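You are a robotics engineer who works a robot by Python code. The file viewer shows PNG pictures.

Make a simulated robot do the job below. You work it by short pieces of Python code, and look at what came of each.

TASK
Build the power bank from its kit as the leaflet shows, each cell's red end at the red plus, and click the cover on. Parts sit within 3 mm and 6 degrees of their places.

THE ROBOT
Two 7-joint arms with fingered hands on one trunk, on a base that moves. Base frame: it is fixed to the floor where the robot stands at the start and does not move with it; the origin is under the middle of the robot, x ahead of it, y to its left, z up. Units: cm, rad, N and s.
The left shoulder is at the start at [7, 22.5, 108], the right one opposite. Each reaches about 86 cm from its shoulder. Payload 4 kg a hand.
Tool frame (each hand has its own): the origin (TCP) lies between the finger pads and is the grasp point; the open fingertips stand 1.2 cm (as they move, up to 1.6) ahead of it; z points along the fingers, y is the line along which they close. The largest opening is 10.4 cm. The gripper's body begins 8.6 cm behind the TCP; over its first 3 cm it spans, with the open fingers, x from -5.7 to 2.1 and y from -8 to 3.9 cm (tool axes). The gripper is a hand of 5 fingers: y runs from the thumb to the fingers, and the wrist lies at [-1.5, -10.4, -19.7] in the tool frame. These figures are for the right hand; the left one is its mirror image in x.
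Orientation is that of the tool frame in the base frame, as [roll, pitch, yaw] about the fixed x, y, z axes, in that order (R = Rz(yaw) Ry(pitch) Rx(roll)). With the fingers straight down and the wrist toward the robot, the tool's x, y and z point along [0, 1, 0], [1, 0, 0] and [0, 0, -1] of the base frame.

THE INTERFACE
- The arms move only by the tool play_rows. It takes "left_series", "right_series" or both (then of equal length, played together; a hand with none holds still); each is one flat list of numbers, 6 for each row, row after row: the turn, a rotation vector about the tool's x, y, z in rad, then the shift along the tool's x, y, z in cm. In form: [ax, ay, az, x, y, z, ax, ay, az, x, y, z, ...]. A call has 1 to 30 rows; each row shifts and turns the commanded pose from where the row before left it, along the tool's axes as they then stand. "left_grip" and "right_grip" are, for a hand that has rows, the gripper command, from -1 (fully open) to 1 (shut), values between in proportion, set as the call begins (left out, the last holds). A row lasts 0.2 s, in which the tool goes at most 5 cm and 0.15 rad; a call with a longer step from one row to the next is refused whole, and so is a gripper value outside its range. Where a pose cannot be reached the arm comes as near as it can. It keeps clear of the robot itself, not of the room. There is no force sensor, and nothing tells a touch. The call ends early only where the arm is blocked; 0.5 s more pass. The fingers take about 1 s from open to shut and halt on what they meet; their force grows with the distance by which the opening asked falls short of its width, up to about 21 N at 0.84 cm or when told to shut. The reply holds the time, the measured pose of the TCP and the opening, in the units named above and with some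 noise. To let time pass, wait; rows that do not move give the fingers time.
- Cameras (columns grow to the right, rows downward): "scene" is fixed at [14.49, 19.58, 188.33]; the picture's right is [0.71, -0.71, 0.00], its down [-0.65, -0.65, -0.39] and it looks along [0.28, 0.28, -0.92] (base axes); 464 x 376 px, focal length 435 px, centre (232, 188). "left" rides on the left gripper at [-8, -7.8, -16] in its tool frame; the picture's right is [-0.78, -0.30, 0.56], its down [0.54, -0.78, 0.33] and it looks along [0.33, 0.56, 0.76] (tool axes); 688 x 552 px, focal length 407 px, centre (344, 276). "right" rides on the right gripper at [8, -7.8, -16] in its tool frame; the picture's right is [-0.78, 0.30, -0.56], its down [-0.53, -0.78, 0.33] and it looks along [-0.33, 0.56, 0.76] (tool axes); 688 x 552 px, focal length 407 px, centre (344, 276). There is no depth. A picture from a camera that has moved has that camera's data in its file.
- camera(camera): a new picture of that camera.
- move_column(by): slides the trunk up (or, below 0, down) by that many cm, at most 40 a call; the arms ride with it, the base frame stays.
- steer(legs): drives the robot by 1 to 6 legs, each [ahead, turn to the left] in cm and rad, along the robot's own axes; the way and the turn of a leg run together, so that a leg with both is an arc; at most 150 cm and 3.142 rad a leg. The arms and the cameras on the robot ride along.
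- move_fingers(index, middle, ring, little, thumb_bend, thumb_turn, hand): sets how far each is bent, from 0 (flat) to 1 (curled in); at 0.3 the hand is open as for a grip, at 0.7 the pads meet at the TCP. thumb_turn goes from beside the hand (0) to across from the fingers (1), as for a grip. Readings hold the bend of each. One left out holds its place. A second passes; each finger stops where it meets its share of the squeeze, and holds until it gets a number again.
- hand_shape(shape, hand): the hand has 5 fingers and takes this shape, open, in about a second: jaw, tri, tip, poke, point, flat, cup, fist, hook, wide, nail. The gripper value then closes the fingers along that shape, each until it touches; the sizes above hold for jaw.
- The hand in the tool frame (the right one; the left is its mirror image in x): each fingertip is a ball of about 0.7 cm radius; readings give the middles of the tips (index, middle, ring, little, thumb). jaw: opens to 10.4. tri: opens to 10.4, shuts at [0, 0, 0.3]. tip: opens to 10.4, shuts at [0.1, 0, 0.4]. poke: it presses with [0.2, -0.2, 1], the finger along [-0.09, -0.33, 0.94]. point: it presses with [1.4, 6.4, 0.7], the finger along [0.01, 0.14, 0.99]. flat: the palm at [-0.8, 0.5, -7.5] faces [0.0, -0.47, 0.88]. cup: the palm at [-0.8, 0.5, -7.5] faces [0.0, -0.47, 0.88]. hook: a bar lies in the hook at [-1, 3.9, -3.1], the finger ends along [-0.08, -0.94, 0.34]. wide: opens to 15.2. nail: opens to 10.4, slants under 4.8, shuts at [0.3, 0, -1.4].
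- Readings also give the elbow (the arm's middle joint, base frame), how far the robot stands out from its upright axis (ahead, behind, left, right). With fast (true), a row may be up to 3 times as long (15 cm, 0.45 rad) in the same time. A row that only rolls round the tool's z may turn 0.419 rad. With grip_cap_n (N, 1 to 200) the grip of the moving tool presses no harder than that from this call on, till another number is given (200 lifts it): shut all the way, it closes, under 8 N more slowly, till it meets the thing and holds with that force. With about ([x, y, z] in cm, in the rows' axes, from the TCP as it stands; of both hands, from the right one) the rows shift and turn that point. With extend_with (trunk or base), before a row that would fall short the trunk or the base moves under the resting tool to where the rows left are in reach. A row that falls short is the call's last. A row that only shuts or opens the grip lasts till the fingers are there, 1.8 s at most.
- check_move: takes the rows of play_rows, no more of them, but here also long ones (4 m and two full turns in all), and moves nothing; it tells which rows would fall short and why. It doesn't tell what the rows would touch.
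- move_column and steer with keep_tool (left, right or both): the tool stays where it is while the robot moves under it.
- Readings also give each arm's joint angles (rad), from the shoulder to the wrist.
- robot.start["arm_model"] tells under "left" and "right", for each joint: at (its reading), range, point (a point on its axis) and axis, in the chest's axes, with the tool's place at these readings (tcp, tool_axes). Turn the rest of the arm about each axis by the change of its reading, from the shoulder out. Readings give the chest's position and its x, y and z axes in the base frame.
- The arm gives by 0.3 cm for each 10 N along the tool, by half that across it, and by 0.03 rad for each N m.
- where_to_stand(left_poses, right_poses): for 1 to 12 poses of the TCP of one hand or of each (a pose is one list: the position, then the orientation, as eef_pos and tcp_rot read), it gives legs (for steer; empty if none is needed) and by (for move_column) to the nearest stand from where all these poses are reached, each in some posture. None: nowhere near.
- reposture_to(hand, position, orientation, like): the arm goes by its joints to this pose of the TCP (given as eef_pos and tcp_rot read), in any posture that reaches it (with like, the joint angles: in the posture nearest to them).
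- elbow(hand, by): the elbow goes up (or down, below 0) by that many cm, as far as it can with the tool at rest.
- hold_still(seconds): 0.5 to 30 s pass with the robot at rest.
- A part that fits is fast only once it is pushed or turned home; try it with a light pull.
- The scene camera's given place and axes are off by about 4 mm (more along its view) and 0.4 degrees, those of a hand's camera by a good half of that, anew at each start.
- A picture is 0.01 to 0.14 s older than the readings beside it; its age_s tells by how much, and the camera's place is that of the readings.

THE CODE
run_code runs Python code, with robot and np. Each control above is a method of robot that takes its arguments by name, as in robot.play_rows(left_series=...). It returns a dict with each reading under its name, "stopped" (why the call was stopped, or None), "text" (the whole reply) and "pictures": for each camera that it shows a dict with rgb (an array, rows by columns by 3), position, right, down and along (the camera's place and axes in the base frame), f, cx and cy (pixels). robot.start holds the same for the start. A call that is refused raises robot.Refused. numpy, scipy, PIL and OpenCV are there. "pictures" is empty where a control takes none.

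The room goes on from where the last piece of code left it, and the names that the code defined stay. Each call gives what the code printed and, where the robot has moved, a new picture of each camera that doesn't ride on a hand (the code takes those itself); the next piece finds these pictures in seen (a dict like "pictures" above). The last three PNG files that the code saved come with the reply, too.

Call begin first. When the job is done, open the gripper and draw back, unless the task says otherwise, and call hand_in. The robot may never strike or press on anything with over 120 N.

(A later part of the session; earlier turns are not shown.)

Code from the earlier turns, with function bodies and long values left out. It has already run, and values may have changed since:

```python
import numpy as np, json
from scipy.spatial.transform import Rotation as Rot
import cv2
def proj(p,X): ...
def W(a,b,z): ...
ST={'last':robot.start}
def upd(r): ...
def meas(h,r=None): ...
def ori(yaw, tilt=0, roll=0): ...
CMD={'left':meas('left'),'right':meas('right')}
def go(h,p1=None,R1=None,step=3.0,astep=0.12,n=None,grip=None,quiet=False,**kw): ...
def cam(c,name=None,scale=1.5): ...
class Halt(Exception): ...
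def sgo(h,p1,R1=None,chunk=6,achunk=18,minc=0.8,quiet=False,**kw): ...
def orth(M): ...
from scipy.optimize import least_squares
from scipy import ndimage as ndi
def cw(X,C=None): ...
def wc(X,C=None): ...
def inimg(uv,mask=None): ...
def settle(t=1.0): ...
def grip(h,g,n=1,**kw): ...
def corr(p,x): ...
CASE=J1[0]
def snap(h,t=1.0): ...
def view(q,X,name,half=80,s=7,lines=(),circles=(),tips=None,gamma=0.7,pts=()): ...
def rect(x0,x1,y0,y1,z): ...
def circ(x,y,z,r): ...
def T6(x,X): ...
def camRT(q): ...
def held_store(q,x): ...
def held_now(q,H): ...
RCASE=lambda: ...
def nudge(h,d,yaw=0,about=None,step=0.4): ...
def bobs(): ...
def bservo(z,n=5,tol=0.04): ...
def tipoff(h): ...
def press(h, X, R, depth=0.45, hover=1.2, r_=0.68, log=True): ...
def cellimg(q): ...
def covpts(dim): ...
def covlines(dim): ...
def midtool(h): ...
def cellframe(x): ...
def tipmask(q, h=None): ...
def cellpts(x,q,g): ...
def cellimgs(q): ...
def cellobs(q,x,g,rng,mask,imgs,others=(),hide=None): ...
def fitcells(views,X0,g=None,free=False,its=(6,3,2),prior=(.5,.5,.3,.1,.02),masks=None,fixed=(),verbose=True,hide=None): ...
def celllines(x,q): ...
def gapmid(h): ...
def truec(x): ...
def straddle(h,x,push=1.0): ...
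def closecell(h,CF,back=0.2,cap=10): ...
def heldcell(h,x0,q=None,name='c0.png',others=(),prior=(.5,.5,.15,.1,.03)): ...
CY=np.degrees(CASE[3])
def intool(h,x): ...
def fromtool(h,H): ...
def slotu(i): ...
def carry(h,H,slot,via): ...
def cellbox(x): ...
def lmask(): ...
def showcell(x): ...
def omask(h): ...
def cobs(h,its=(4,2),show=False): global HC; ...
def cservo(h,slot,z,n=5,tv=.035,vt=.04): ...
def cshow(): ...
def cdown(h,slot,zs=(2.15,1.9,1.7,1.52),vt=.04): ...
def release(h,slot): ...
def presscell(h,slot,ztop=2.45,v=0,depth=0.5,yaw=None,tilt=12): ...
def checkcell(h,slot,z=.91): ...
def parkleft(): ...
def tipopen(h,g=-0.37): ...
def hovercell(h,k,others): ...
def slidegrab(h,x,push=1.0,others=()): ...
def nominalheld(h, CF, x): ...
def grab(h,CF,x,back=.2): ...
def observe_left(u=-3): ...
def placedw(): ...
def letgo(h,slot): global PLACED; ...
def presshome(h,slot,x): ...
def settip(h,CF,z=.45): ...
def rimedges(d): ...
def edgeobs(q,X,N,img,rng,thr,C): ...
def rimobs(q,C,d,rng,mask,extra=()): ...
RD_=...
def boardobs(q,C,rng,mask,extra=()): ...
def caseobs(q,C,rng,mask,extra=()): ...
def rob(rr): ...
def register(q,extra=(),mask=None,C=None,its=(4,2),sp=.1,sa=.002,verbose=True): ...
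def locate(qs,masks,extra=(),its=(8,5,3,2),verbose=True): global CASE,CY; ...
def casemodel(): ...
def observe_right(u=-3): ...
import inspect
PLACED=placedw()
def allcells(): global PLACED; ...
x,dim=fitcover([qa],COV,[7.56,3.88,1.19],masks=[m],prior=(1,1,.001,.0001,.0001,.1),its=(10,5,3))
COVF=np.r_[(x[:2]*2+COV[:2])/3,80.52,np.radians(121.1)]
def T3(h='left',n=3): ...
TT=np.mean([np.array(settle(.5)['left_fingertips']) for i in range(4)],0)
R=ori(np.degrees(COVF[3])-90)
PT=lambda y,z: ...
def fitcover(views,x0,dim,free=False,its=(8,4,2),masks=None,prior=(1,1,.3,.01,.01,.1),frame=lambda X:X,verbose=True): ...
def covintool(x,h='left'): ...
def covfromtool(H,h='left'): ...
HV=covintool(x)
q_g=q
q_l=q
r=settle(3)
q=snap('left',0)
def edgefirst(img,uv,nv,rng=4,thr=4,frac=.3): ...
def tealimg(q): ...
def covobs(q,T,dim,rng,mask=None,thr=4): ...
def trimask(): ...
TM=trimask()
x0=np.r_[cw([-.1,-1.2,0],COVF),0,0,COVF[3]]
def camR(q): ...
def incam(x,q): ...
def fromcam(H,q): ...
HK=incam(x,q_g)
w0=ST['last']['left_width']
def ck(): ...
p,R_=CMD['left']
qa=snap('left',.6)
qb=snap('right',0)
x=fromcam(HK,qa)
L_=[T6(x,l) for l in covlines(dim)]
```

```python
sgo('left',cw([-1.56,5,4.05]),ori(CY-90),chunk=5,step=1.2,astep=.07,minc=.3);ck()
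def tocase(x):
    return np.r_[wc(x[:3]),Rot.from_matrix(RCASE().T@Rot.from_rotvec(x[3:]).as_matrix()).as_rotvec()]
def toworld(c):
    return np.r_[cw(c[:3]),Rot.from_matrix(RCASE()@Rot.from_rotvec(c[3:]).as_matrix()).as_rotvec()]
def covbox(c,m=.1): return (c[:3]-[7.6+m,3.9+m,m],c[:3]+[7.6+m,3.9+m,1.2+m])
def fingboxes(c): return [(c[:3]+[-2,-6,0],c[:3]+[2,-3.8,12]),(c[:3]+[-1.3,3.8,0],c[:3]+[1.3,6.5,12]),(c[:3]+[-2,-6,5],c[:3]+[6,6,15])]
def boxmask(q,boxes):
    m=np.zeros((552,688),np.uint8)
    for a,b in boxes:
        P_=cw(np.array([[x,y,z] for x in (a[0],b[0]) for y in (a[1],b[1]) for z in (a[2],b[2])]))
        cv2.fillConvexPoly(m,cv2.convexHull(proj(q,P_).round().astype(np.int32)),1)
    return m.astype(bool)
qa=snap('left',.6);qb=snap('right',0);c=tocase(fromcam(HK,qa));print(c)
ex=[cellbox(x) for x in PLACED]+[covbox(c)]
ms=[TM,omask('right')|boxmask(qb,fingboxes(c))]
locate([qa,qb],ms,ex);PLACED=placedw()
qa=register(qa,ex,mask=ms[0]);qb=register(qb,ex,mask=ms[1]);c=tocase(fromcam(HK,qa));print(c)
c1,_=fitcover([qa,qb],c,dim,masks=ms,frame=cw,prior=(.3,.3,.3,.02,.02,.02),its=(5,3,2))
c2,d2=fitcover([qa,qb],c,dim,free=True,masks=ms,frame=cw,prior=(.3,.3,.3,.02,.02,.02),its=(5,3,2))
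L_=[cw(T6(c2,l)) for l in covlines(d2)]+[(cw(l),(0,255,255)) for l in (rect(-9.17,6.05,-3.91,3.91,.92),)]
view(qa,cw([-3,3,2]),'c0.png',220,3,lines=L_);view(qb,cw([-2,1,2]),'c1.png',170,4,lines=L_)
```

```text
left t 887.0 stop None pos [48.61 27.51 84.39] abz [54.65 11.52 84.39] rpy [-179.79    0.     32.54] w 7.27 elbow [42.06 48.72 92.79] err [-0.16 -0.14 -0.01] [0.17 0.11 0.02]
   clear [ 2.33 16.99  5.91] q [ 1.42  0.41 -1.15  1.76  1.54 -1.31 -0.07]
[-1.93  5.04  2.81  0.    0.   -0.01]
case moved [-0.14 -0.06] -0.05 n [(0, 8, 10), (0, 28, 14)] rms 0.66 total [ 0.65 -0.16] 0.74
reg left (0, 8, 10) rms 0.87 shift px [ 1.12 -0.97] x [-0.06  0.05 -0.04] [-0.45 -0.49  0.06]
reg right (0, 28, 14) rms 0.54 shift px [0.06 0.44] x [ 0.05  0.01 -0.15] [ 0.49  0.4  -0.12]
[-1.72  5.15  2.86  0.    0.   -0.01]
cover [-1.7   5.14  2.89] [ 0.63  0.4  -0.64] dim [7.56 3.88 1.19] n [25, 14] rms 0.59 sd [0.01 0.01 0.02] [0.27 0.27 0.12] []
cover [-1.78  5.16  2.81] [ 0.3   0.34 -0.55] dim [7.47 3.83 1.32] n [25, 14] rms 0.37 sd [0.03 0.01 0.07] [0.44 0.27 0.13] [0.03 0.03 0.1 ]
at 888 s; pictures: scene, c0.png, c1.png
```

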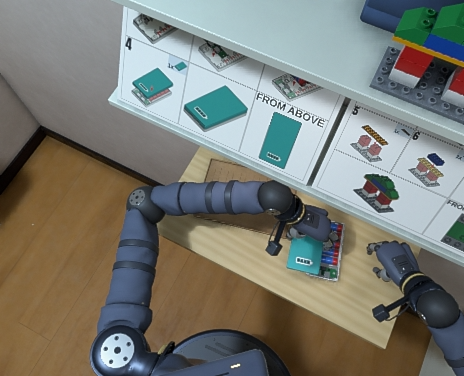

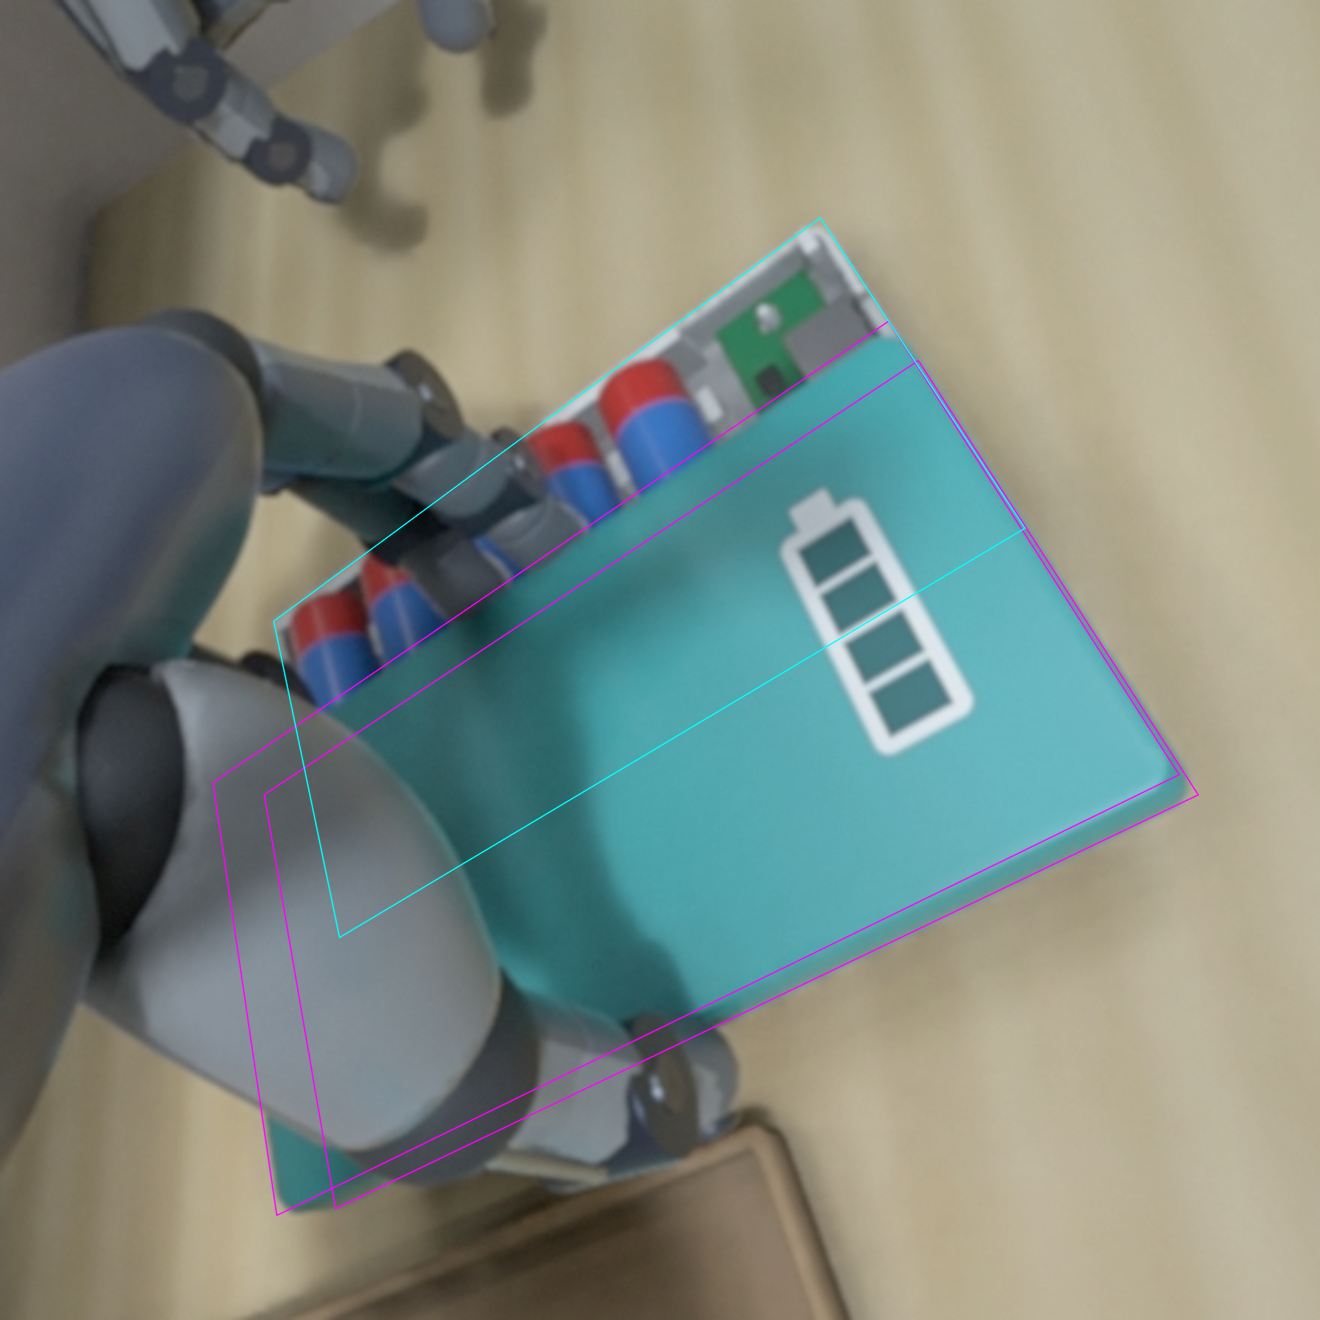

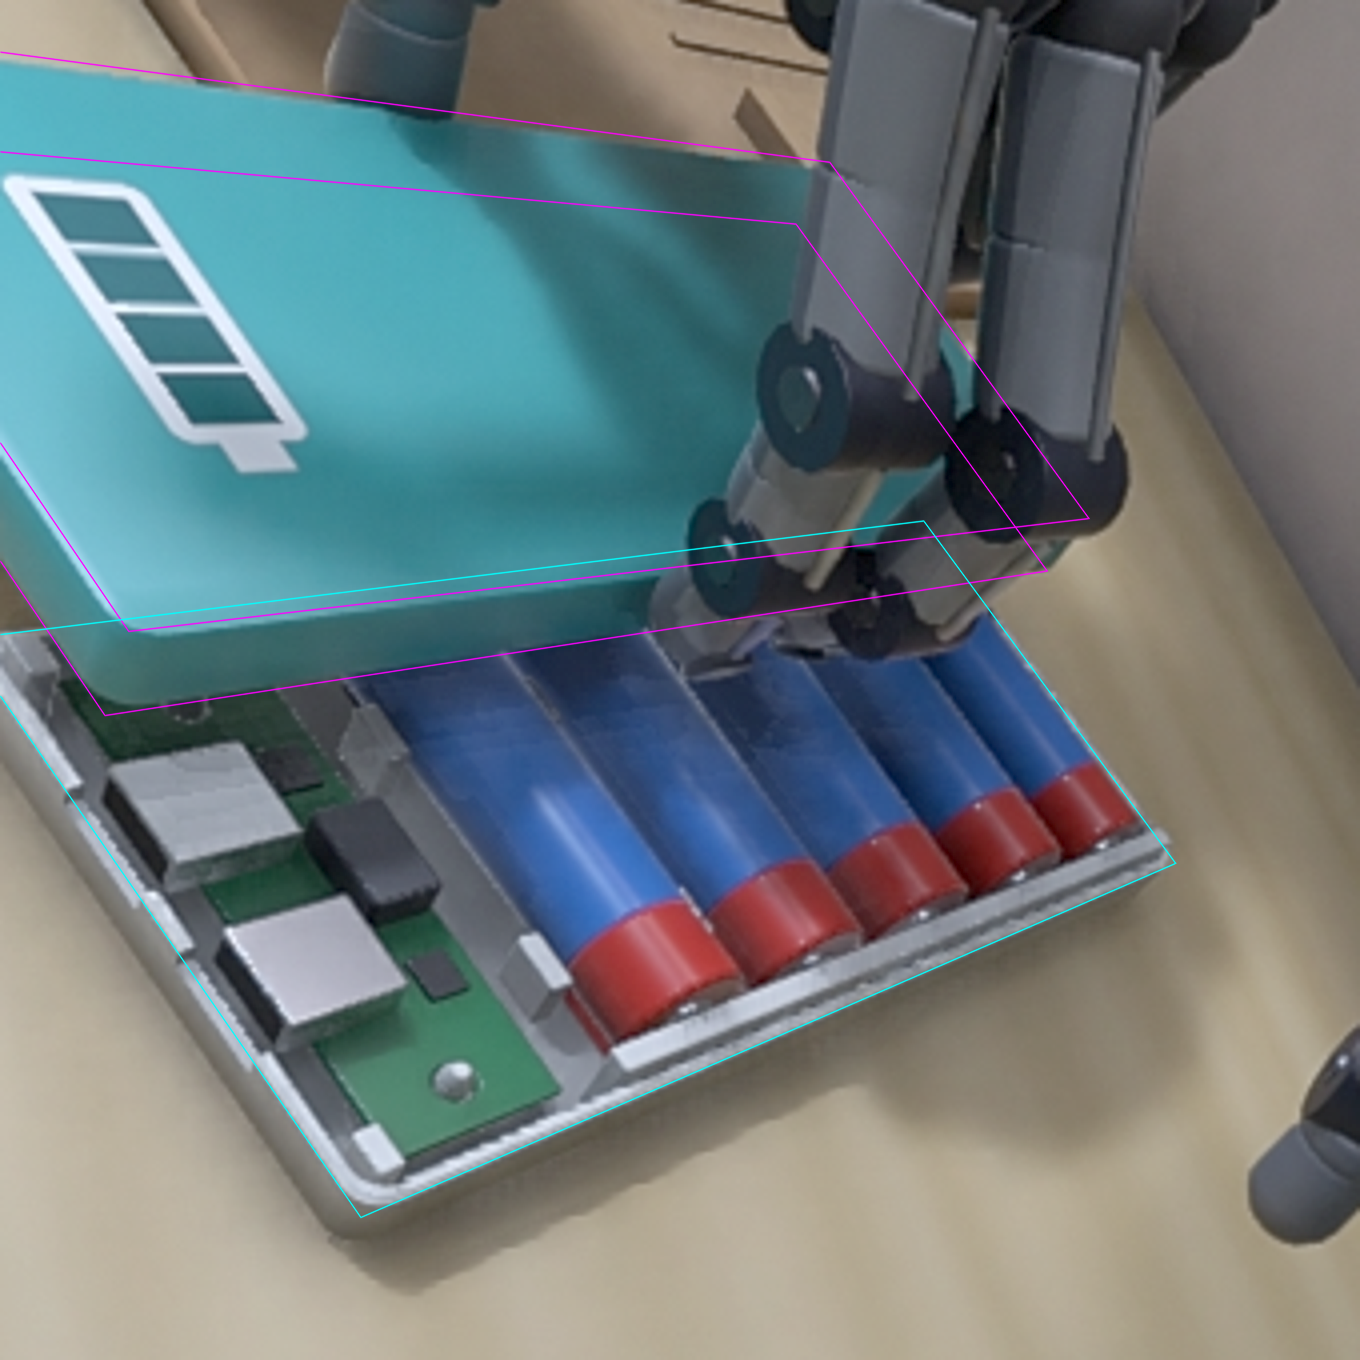

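```python
sgo('right',cw([-4.5,-11.8,4.6]),ori(CY+36,13),chunk=4,minc=.3)
def covobs2(its=(5,3,2),reloc=False,show=True,prior=(.25,.25,.12,.01,.01,.015),verbose=True):
    global PLACED
    qa=snap('left',.6);qb=snap('right',0);c=tocase(fromcam(HK,qa))
    ex=[cellbox(x) for x in PLACED]+[covbox(c,.05)]
    ms=[TM,omask('right')|boxmask(qb,fingboxes(c))]
    if reloc: locate([qa,qb],ms,ex);PLACED=placedw()
    qb=register(qb,ex,mask=ms[1],verbose=verbose);c=tocase(fromcam(HK,qa))
    cb,_=fitcover([qb],c,DIM,masks=ms[1:],frame=cw,prior=prior,its=its,verbose=False)
    print('kin',c[:3],np.degrees(c[3:]),'| right',cb[:3],np.degrees(cb[3:]),len(ST['covobs'][0][0]),'w',ST['last']['left_width'])
    ST['cv']=(qa,qb,c,cb)
    return cb
def covshow(lines=True,s=5):
    qa,qb,c,cb=ST['cv'];Lc=[(cw(rect(-9.17,6.05,-3.91,3.91,.92)),(0,255,255))] if lines else []
    view(qa,cw([-3.5,1,1.5]),'c0.png',220,3,lines=Lc+([cw(T6(c,l)) for l in covlines(DIM)] if lines else []))
    view(qb,cw([-3,-1,1.5]),'c1.png',170,4,lines=Lc+([cw(T6(cb,l)) for l in covlines(DIM)] if lines else []))
DIM=np.array([7.54,3.86,1.22])
cb=covobs2(reloc=True)
nudge('left',np.array([-1.56,0,2.6])-cb[:3],-np.degrees(cb[5]),step=.8);ck()
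cb=covobs2();covshow()
```

```text
right t 888.2 stop None pos [55.22 11.84 84.87] abz [56.22 -5.41 84.87] rpy [166.85   0.29 158.48] w 2.77 elbow [ 27.85 -40.74  95.95] err [-0.01  0.07 -0.08] [ 0.04 -0.32  0.01]
   clear [ 6.19 22.29 15.52] q [ 1.41  1.32 -1.21  2.16  1.62 -0.89  0.04]
case moved [ 0.03 -0.06] -0.05 n [(0, 8, 10), (0, 28, 14)] rms 0.68 total [ 0.71 -0.19] 0.69
reg right (0, 28, 14) rms 0.56 shift px [0.95 0.43] x [-0.01  0.01 -0.13] [ 0.44  0.12 -0.17]
kin [-1.82  5.17  2.81] [ 0.14  0.2  -0.26] | right [-1.66  5.28  2.78] [0.34 0.55 0.2 ] 24 w 7.47
reg right (0, 18, 1) rms 0.28 shift px [1.57 0.41] x [-0.07 -0.01 -0.03] [ 0.08 -0.57  0.27]
kin [-1.67 -0.11  2.49] [ 0.16  0.22 -0.27] | right [-1.49 -0.1   2.55] [ 0.22  0.96 -1.27] 23 w 7.41
at 891 s; pictures: scene, c0.png, c1.png
```

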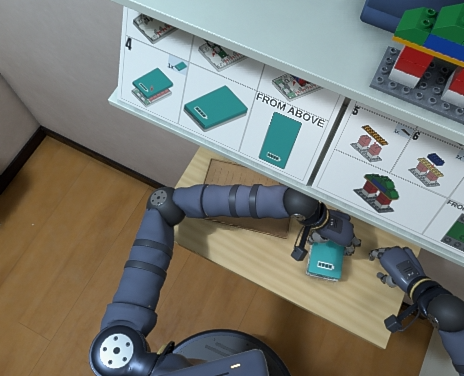

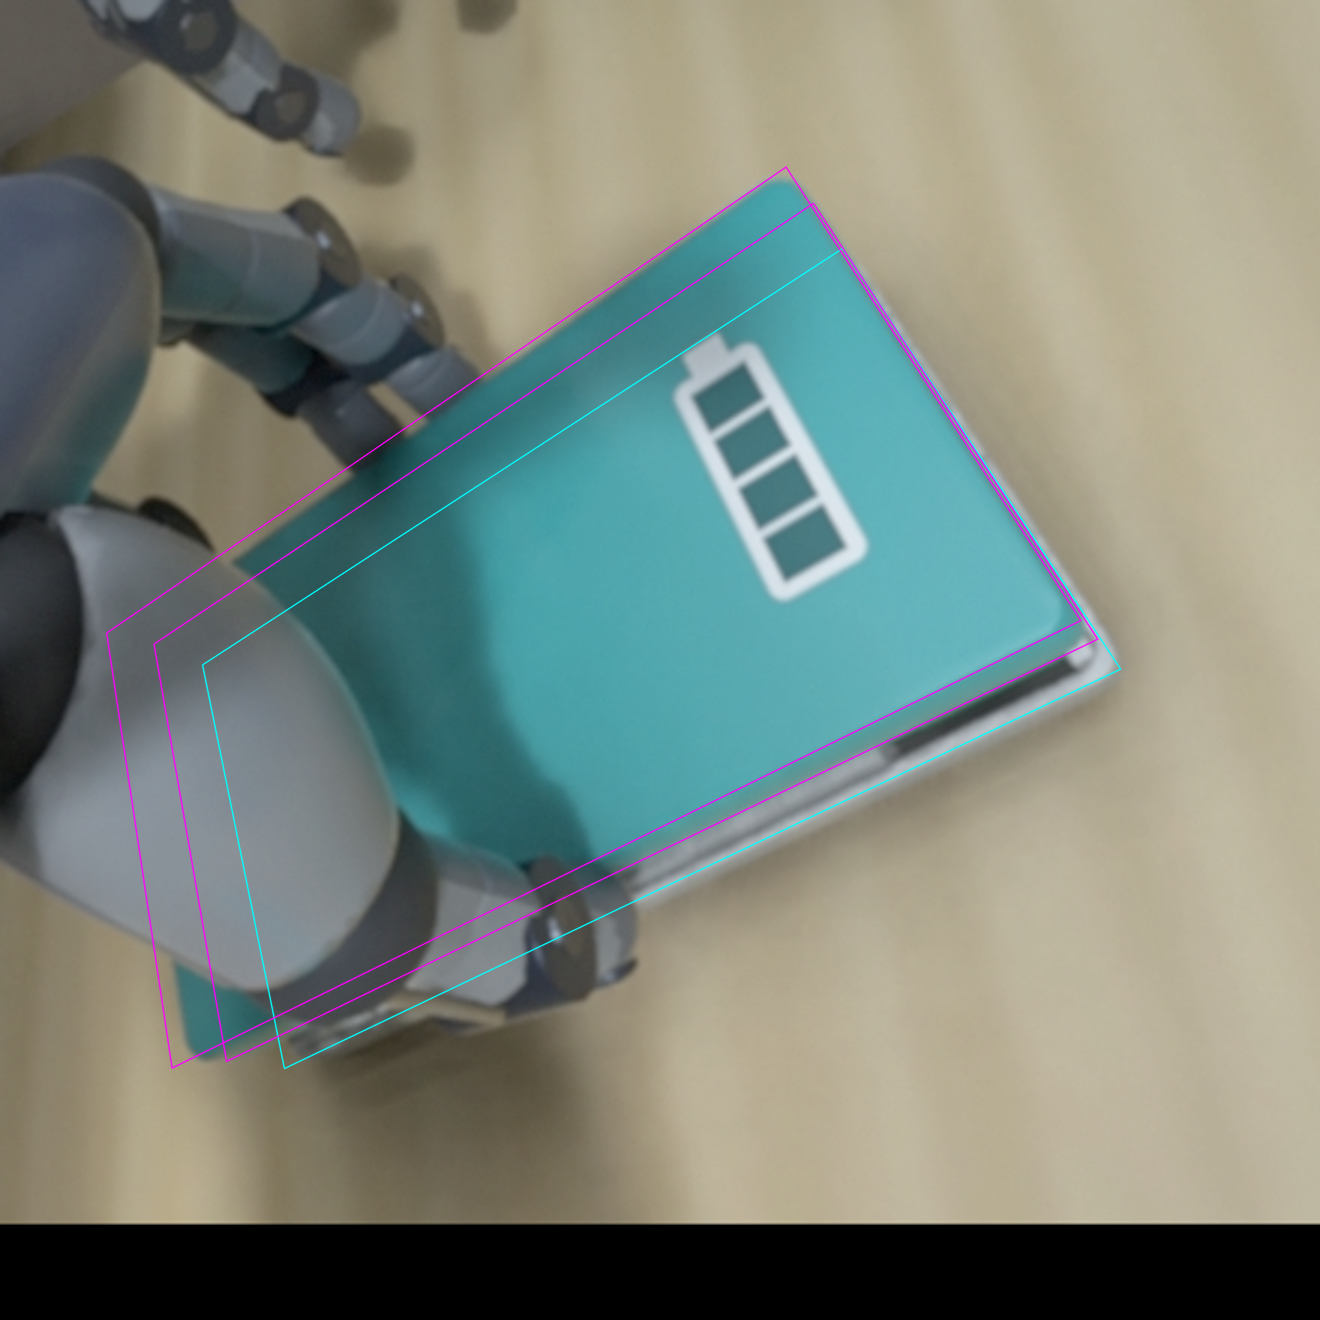

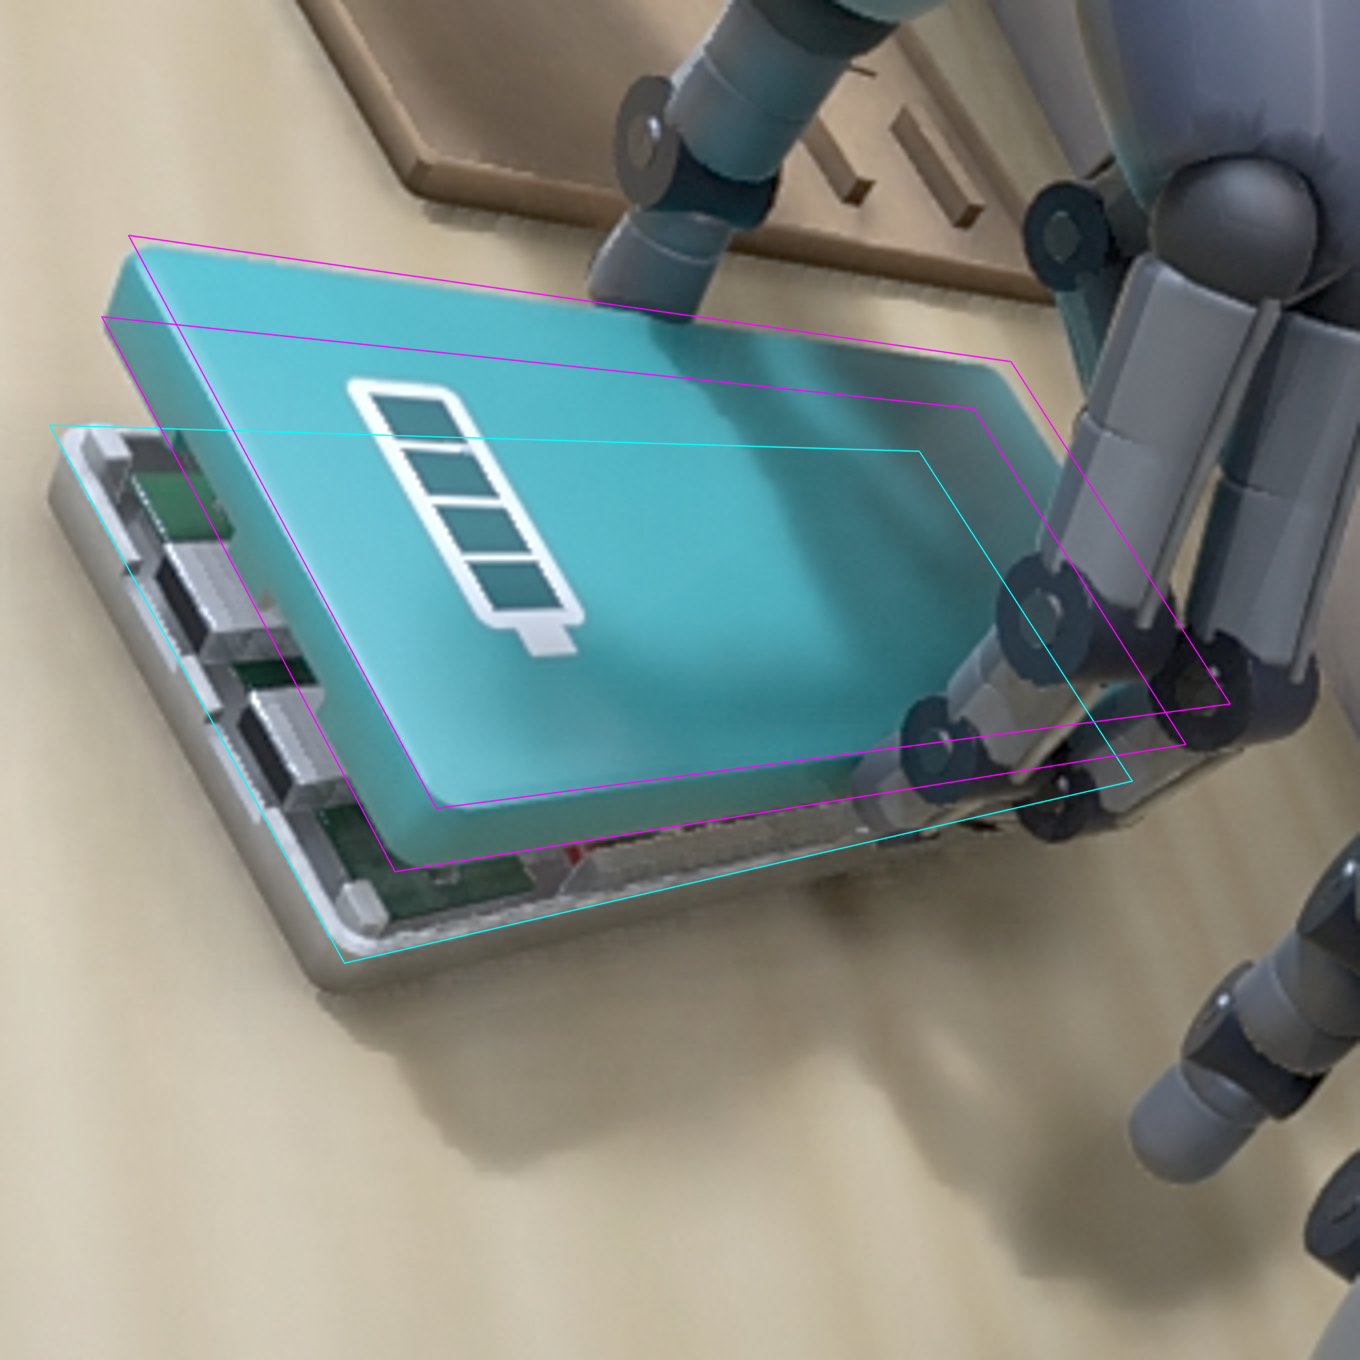

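```python
def rimonly(q,C,rng,mask,ex):
    i2,e2,n2=rimobs(q,C,RD_,rng,mask,ex);X,N,K=rimedges(RD_);k=K[i2]==0
    return X[i2][k],e2[k],n2[k]
def joint(qa,qb,ms,c0=None,its=(4,3,2),held=True,verbose=True):
    qs=[qa,qb];dv=np.zeros((2,6));sv=np.array([.12]*3+[.003]*3)
    c=tocase(fromcam(HK,qa)) if c0 is None else np.array(c0,float);c00=c.copy();Pc=covpts(DIM)[0]
    for rng in its:
        ex=[covbox(c,.0)];qq=[corr(q,d) for q,d in zip(qs,dv)]
        o1=[rimonly(q,CASE,rng,m,ex) for q,m in zip(qq,ms)]
        o2=[covobs(q,lambda X:cw(T6(c,X)),DIM,rng,m) for q,m in zip(qq,ms)]
        def res(z):
            d=z[6:].reshape(2,6);qq=[corr(q,d_) for q,d_ in zip(qs,d)];P_=cw(T6(z[:6],Pc));out=[(d/sv).ravel()]
            for q,(X,e,nv),(idx,e2,n2) in zip(qq,o1,o2):
                if len(X): out.append(rob(((proj(q,cw(X))-e)*nv).sum(1)/.7))
                if len(idx): out.append(rob(((proj(q,P_[idx])-e2)*n2).sum(1)/.9))
            if held: out.append((z[:6]-tocase(fromcam(HK,qq[0])))/[.1,.1,.1,.008,.008,.01])
            else: out.append((z[:6]-c00)/[.3,.3,.3,.03,.03,.03])
            return np.concatenate(out)
        s=least_squares(res,np.r_[c,dv.ravel()],x_scale=np.r_[[.1]*3,[.01]*3,sv,sv],max_nfev=25);c=s.x[:6];dv=s.x[6:].reshape(2,6)
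    sd=np.sqrt(np.diag(np.linalg.inv(s.jac.T@s.jac)))
    if verbose: print('joint',c[:3],np.degrees(c[3:]),'sd',sd[:3],np.degrees(sd[3:6]),'n',[len(o[0]) for o in o1+o2],'rms %.2f'%np.sqrt(np.mean(s.fun**2)),'dv',dv[:,:3].ravel(),'w',ST['last']['left_width'])
    ST['cv']=(corr(qa,dv[0]),corr(qb,dv[1]),c,c);ST['jo']=(o1,o2);return c
def jobs(**k):
    qa=snap('left',.6);qb=snap('right',0);c=tocase(fromcam(HK,qa))
    return joint(qa,qb,[TM,omask('right')|boxmask(qb,fingboxes(c))],**k)
c=jobs()
nudge('left',np.array([-1.56,0,1.85])-c[:3],-np.degrees(c[5])*.8,step=.3);ck()
c=jobs();covshow()
```

```text
joint [-1.52 -0.1   2.62] [ 0.24  0.81 -0.6 ] sd [0.03 0.02 0.05] [0.34 0.36 0.21] n [9, 19, 25, 22] rms 0.51 dv [-0.15  0.03 -0.03 -0.06  0.01 -0.03] w 7.41
joint [-1.51 -0.04  1.99] [ 0.22  0.71 -0.6 ] sd [0.03 0.02 0.05] [0.37 0.37 0.21] n [10, 18, 25, 21] rms 0.47 dv [ 0.02  0.01 -0.06 -0.05  0.01 -0.05] w 7.41
at 893 s; pictures: scene, c0.png, c1.png
```

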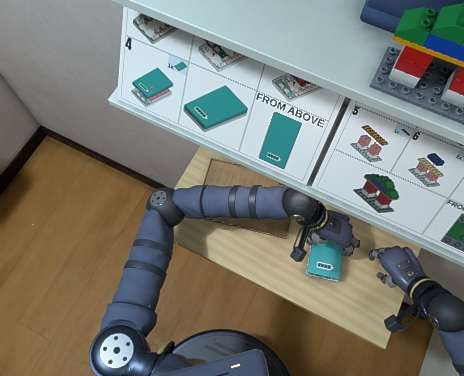

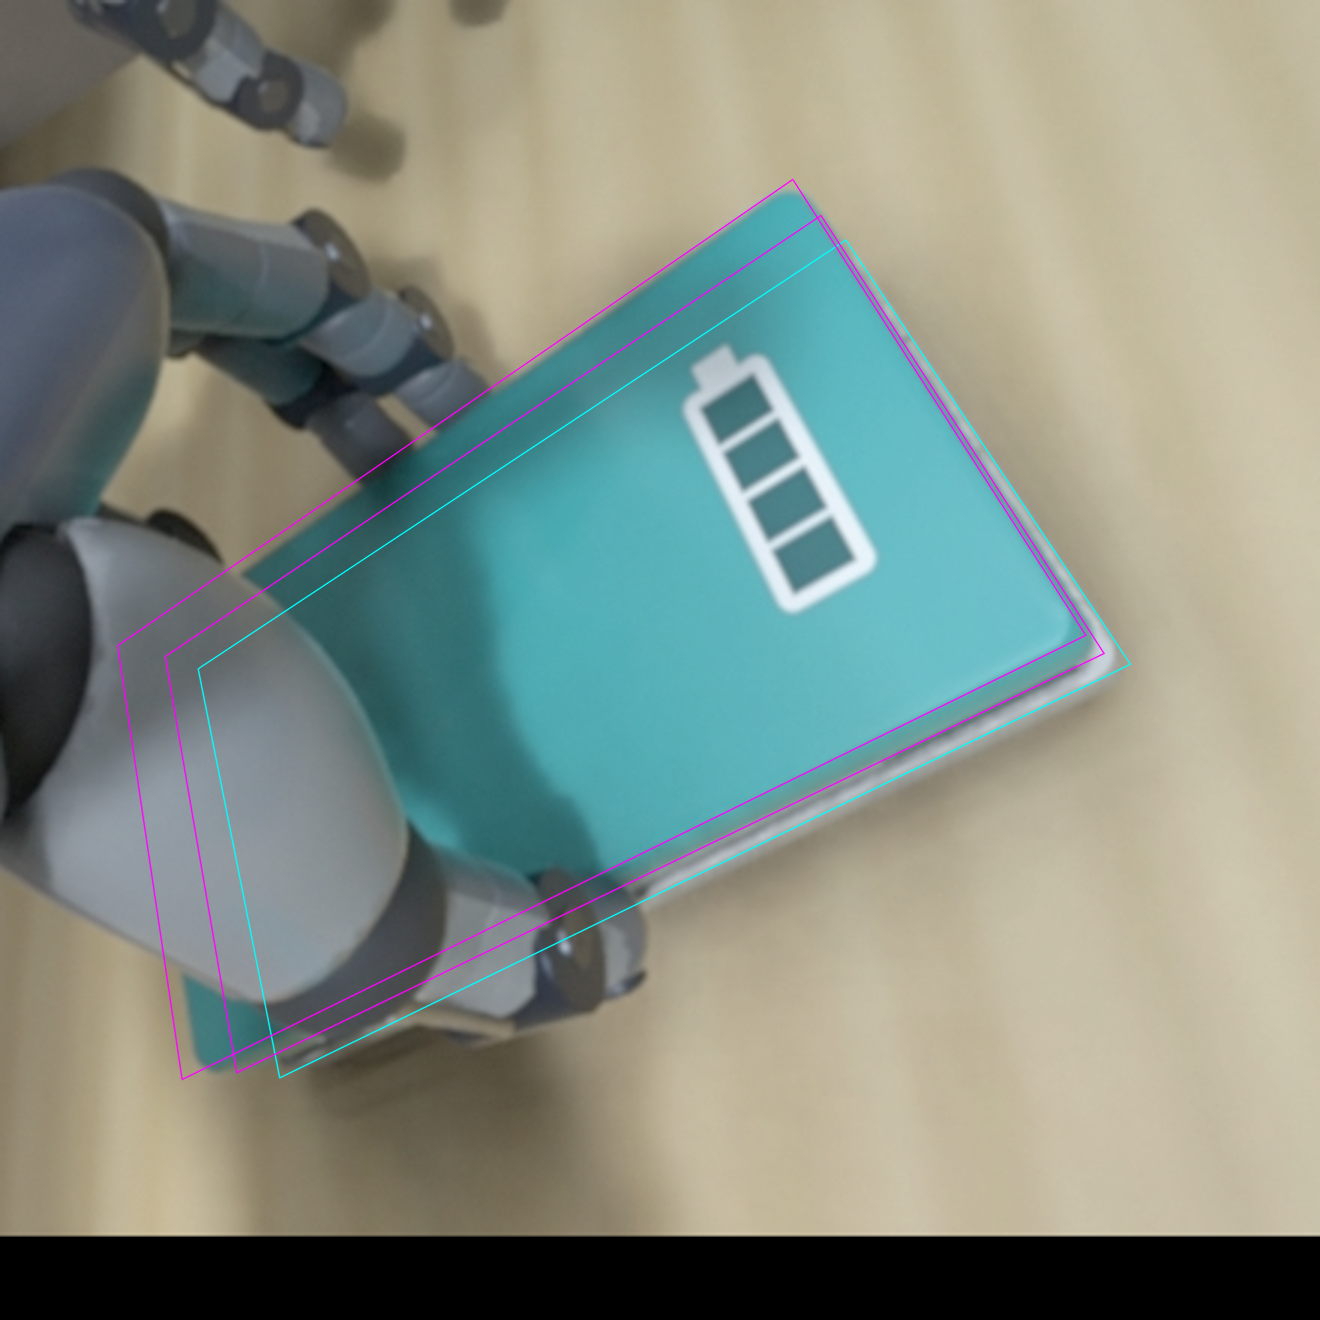

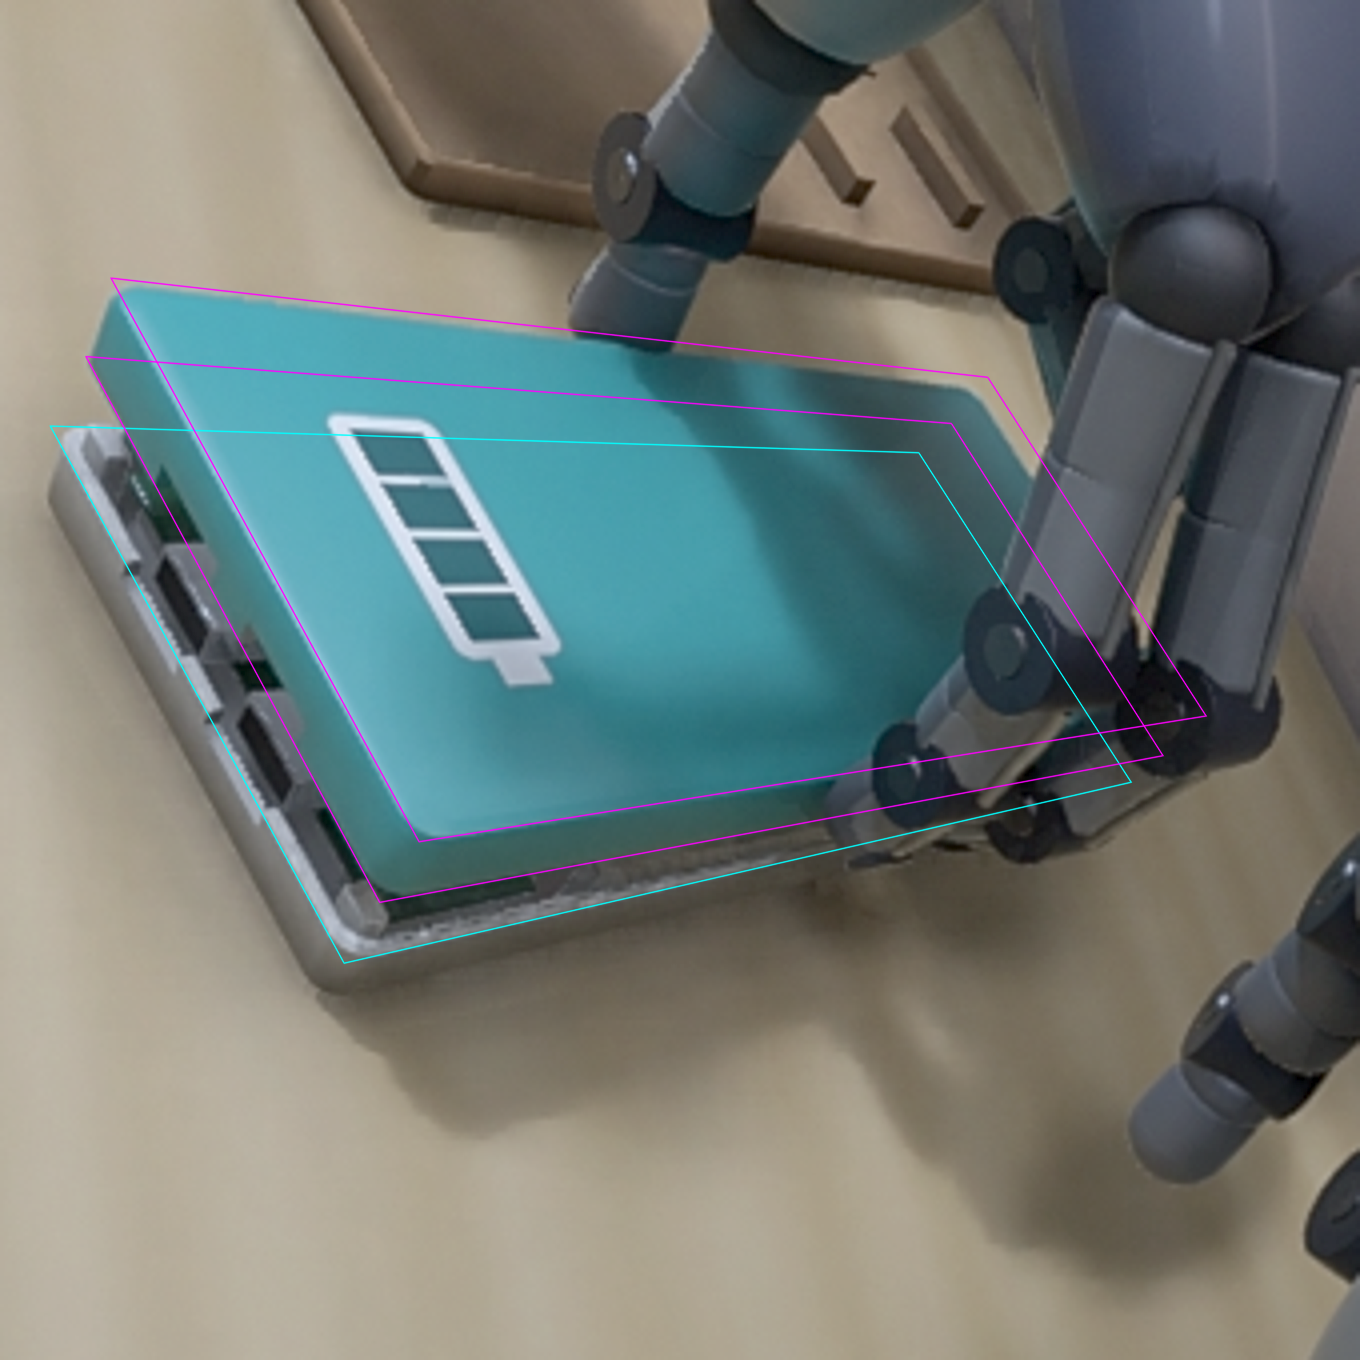

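```python
def cservo2(z,n=4,tol=.035,ty=.3,tu=-1.56,tv=0):
    c=ST['cv'][2]
    for i in range(n):
        e=np.array([tu,tv,z])-c[:3];yaw=np.degrees(c[5])
        if np.abs(e[:2]).max()<tol and abs(e[2])<.08 and abs(yaw)<ty: break
        nudge('left',e*[.9,.9,1],-yaw*.9 if abs(yaw)>ty*.7 else 0,step=.2);ck();c=jobs()
    return c
c=cservo2(1.5);covshow()
```

```text
joint [-1.53  0.14  1.4 ] [0.4  0.69 0.35] sd [0.05 0.06 0.09] [0.38 0.39 0.21] n [0, 17, 25, 22] rms 0.38 dv [-0.04  0.01 -0.04 -0.08 -0.01 -0.01] w 7.41
joint [-1.74 -0.03  1.58] [0.1  0.59 0.02] sd [0.03 0.02 0.04] [0.35 0.28 0.21] n [8, 17, 26, 22] rms 0.38 dv [-0.03  0.04 -0.14 -0.04  0.   -0.07] w 7.34
joint [-1.44 -0.11  1.34] [0.15 0.64 0.1 ] sd [0.01 0.02 0.04] [0.34 0.27 0.2 ] n [19, 16, 26, 22] rms 0.43 dv [-0.08  0.01  0.04 -0.03  0.09 -0.02] w 7.34
joint [-1.63  0.03  1.65] [-0.2   0.71  1.  ] sd [0.03 0.02 0.05] [0.36 0.33 0.18] n [8, 14, 26, 23] rms 0.50 dv [-0.09  0.01  0.   -0.06  0.01 -0.08] w 7.49
at 899 s; pictures: scene, c0.png, c1.png
```

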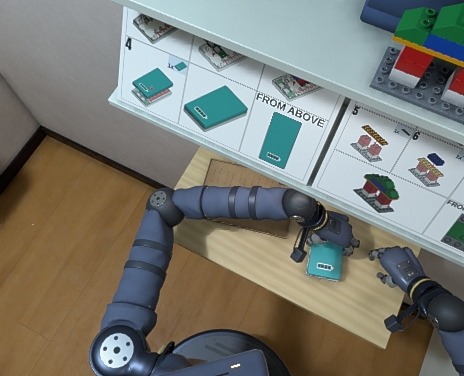

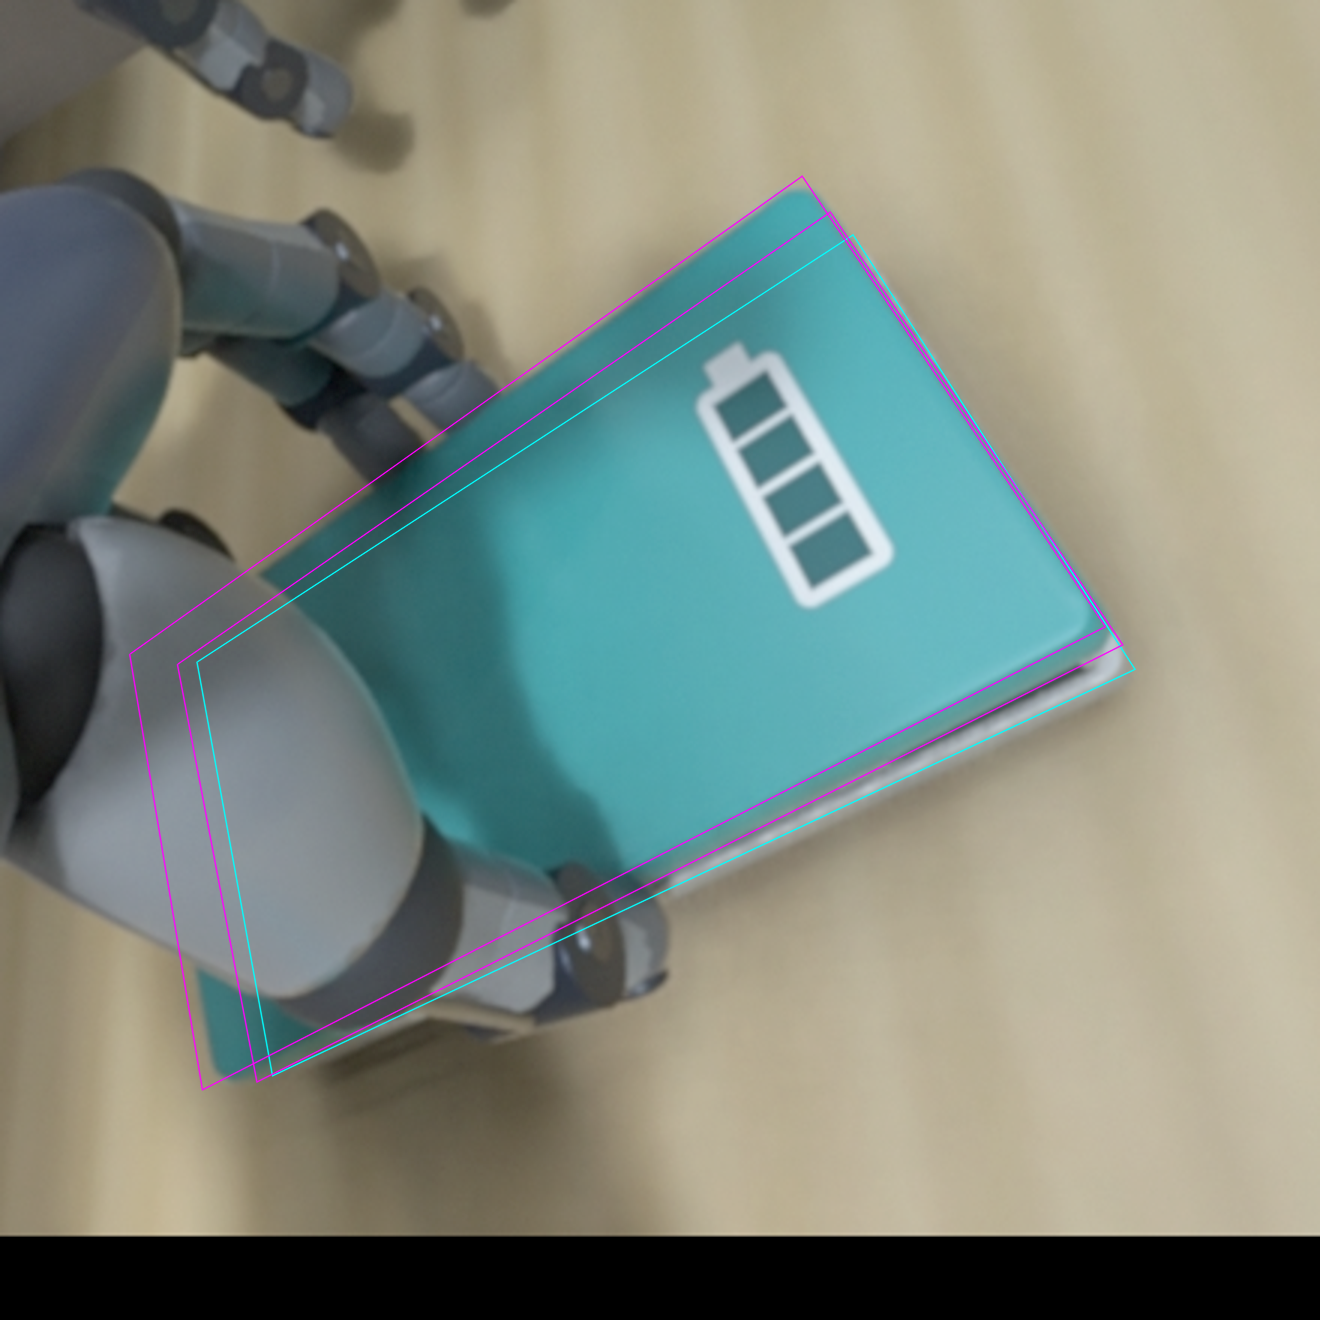

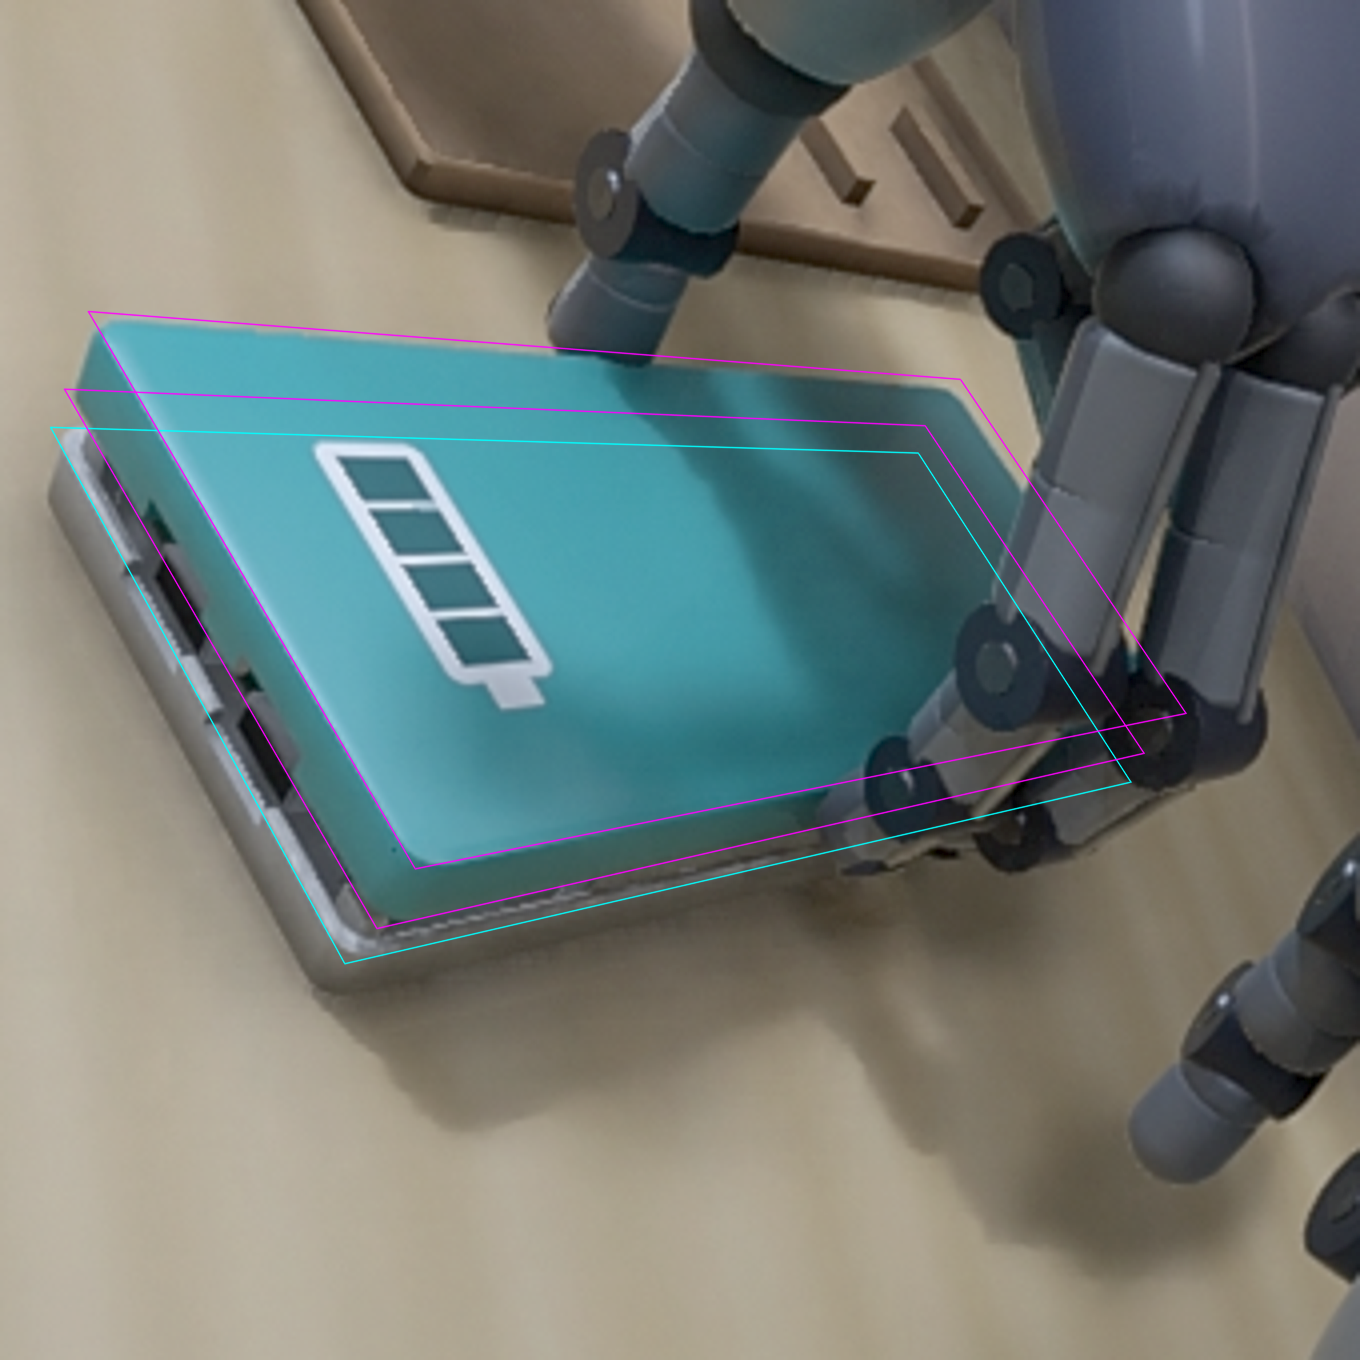

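```python
def column(by):
    z0=ST['last'].get('chest_position',None)
    r=upd(robot.move_column(by=by))
    for h in ('left','right'): CMD[h]=(CMD[h][0]+[0,0,by],CMD[h][1])
    if r['stopped']: print(r['text'])
    return r
print([k for k in ST['last'].keys()])
c=jobs()
r=column(.3);print(r['text'][:300]);c=jobs()
r=column(-.3);c=jobs()
```

```text
['stopped', 'text', 'clock', 'left_eef_pos', 'left_tcp_rot', 'left_width', 'left_shape', 'left_bend', 'left_fingertips', 'left_joint angles', 'left_elbow', 'right_eef_pos', 'right_tcp_rot', 'right_width', 'right_shape', 'right_bend', 'right_fingertips', 'right_joint angles', 'right_elbow', 'trunk travel left (down, up)', 'robot x, y, heading', 'stands out', 'chest position', 'chest axes', 'pictures']
joint [-1.6   0.02  1.65] [-0.04  1.12  0.46] sd [0.03 0.02 0.04] [0.35 0.31 0.2 ] n [8, 17, 27, 22] rms 0.45 dv [-0.11 -0.03 -0.08 -0.06  0.   -0.04] w 7.43
clock: 900.3
left_eef_pos: [51.49, 23.22, 83.52]
left_tcp_rot: [-3.14, 0.0, 0.576]
left_width: 7.43
left_shape: tri
left_bend: [0.43, 0.42, 1.0, 1.0, 0.41, 0.99]
left_fingertips: [[-0.87, 4.32, 0.41], [0.89, 4.29, 0.4], [2.51, -0.35, -6.69], [3.75, -0.61, -7.02], [-0.02, -4.55, 0.29]]
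left_joint ang
joint [-1.56 -0.05  1.97] [-0.31  0.79 -0.29] sd [0.03 0.02 0.04] [0.35 0.28 0.24] n [9, 18, 25, 21] rms 0.50 dv [-0.14  0.02  0.06  0.03  0.09 -0.1 ] w 7.43
joint [-1.55 -0.03  1.65] [-0.2   0.81  0.04] sd [0.03 0.02 0.04] [0.34 0.28 0.21] n [10, 17, 25, 23] rms 0.43 dv [-0.13 -0.03  0.01  0.03  0.01 -0.02] w 7.43
at 902 s; pictures: scene
```

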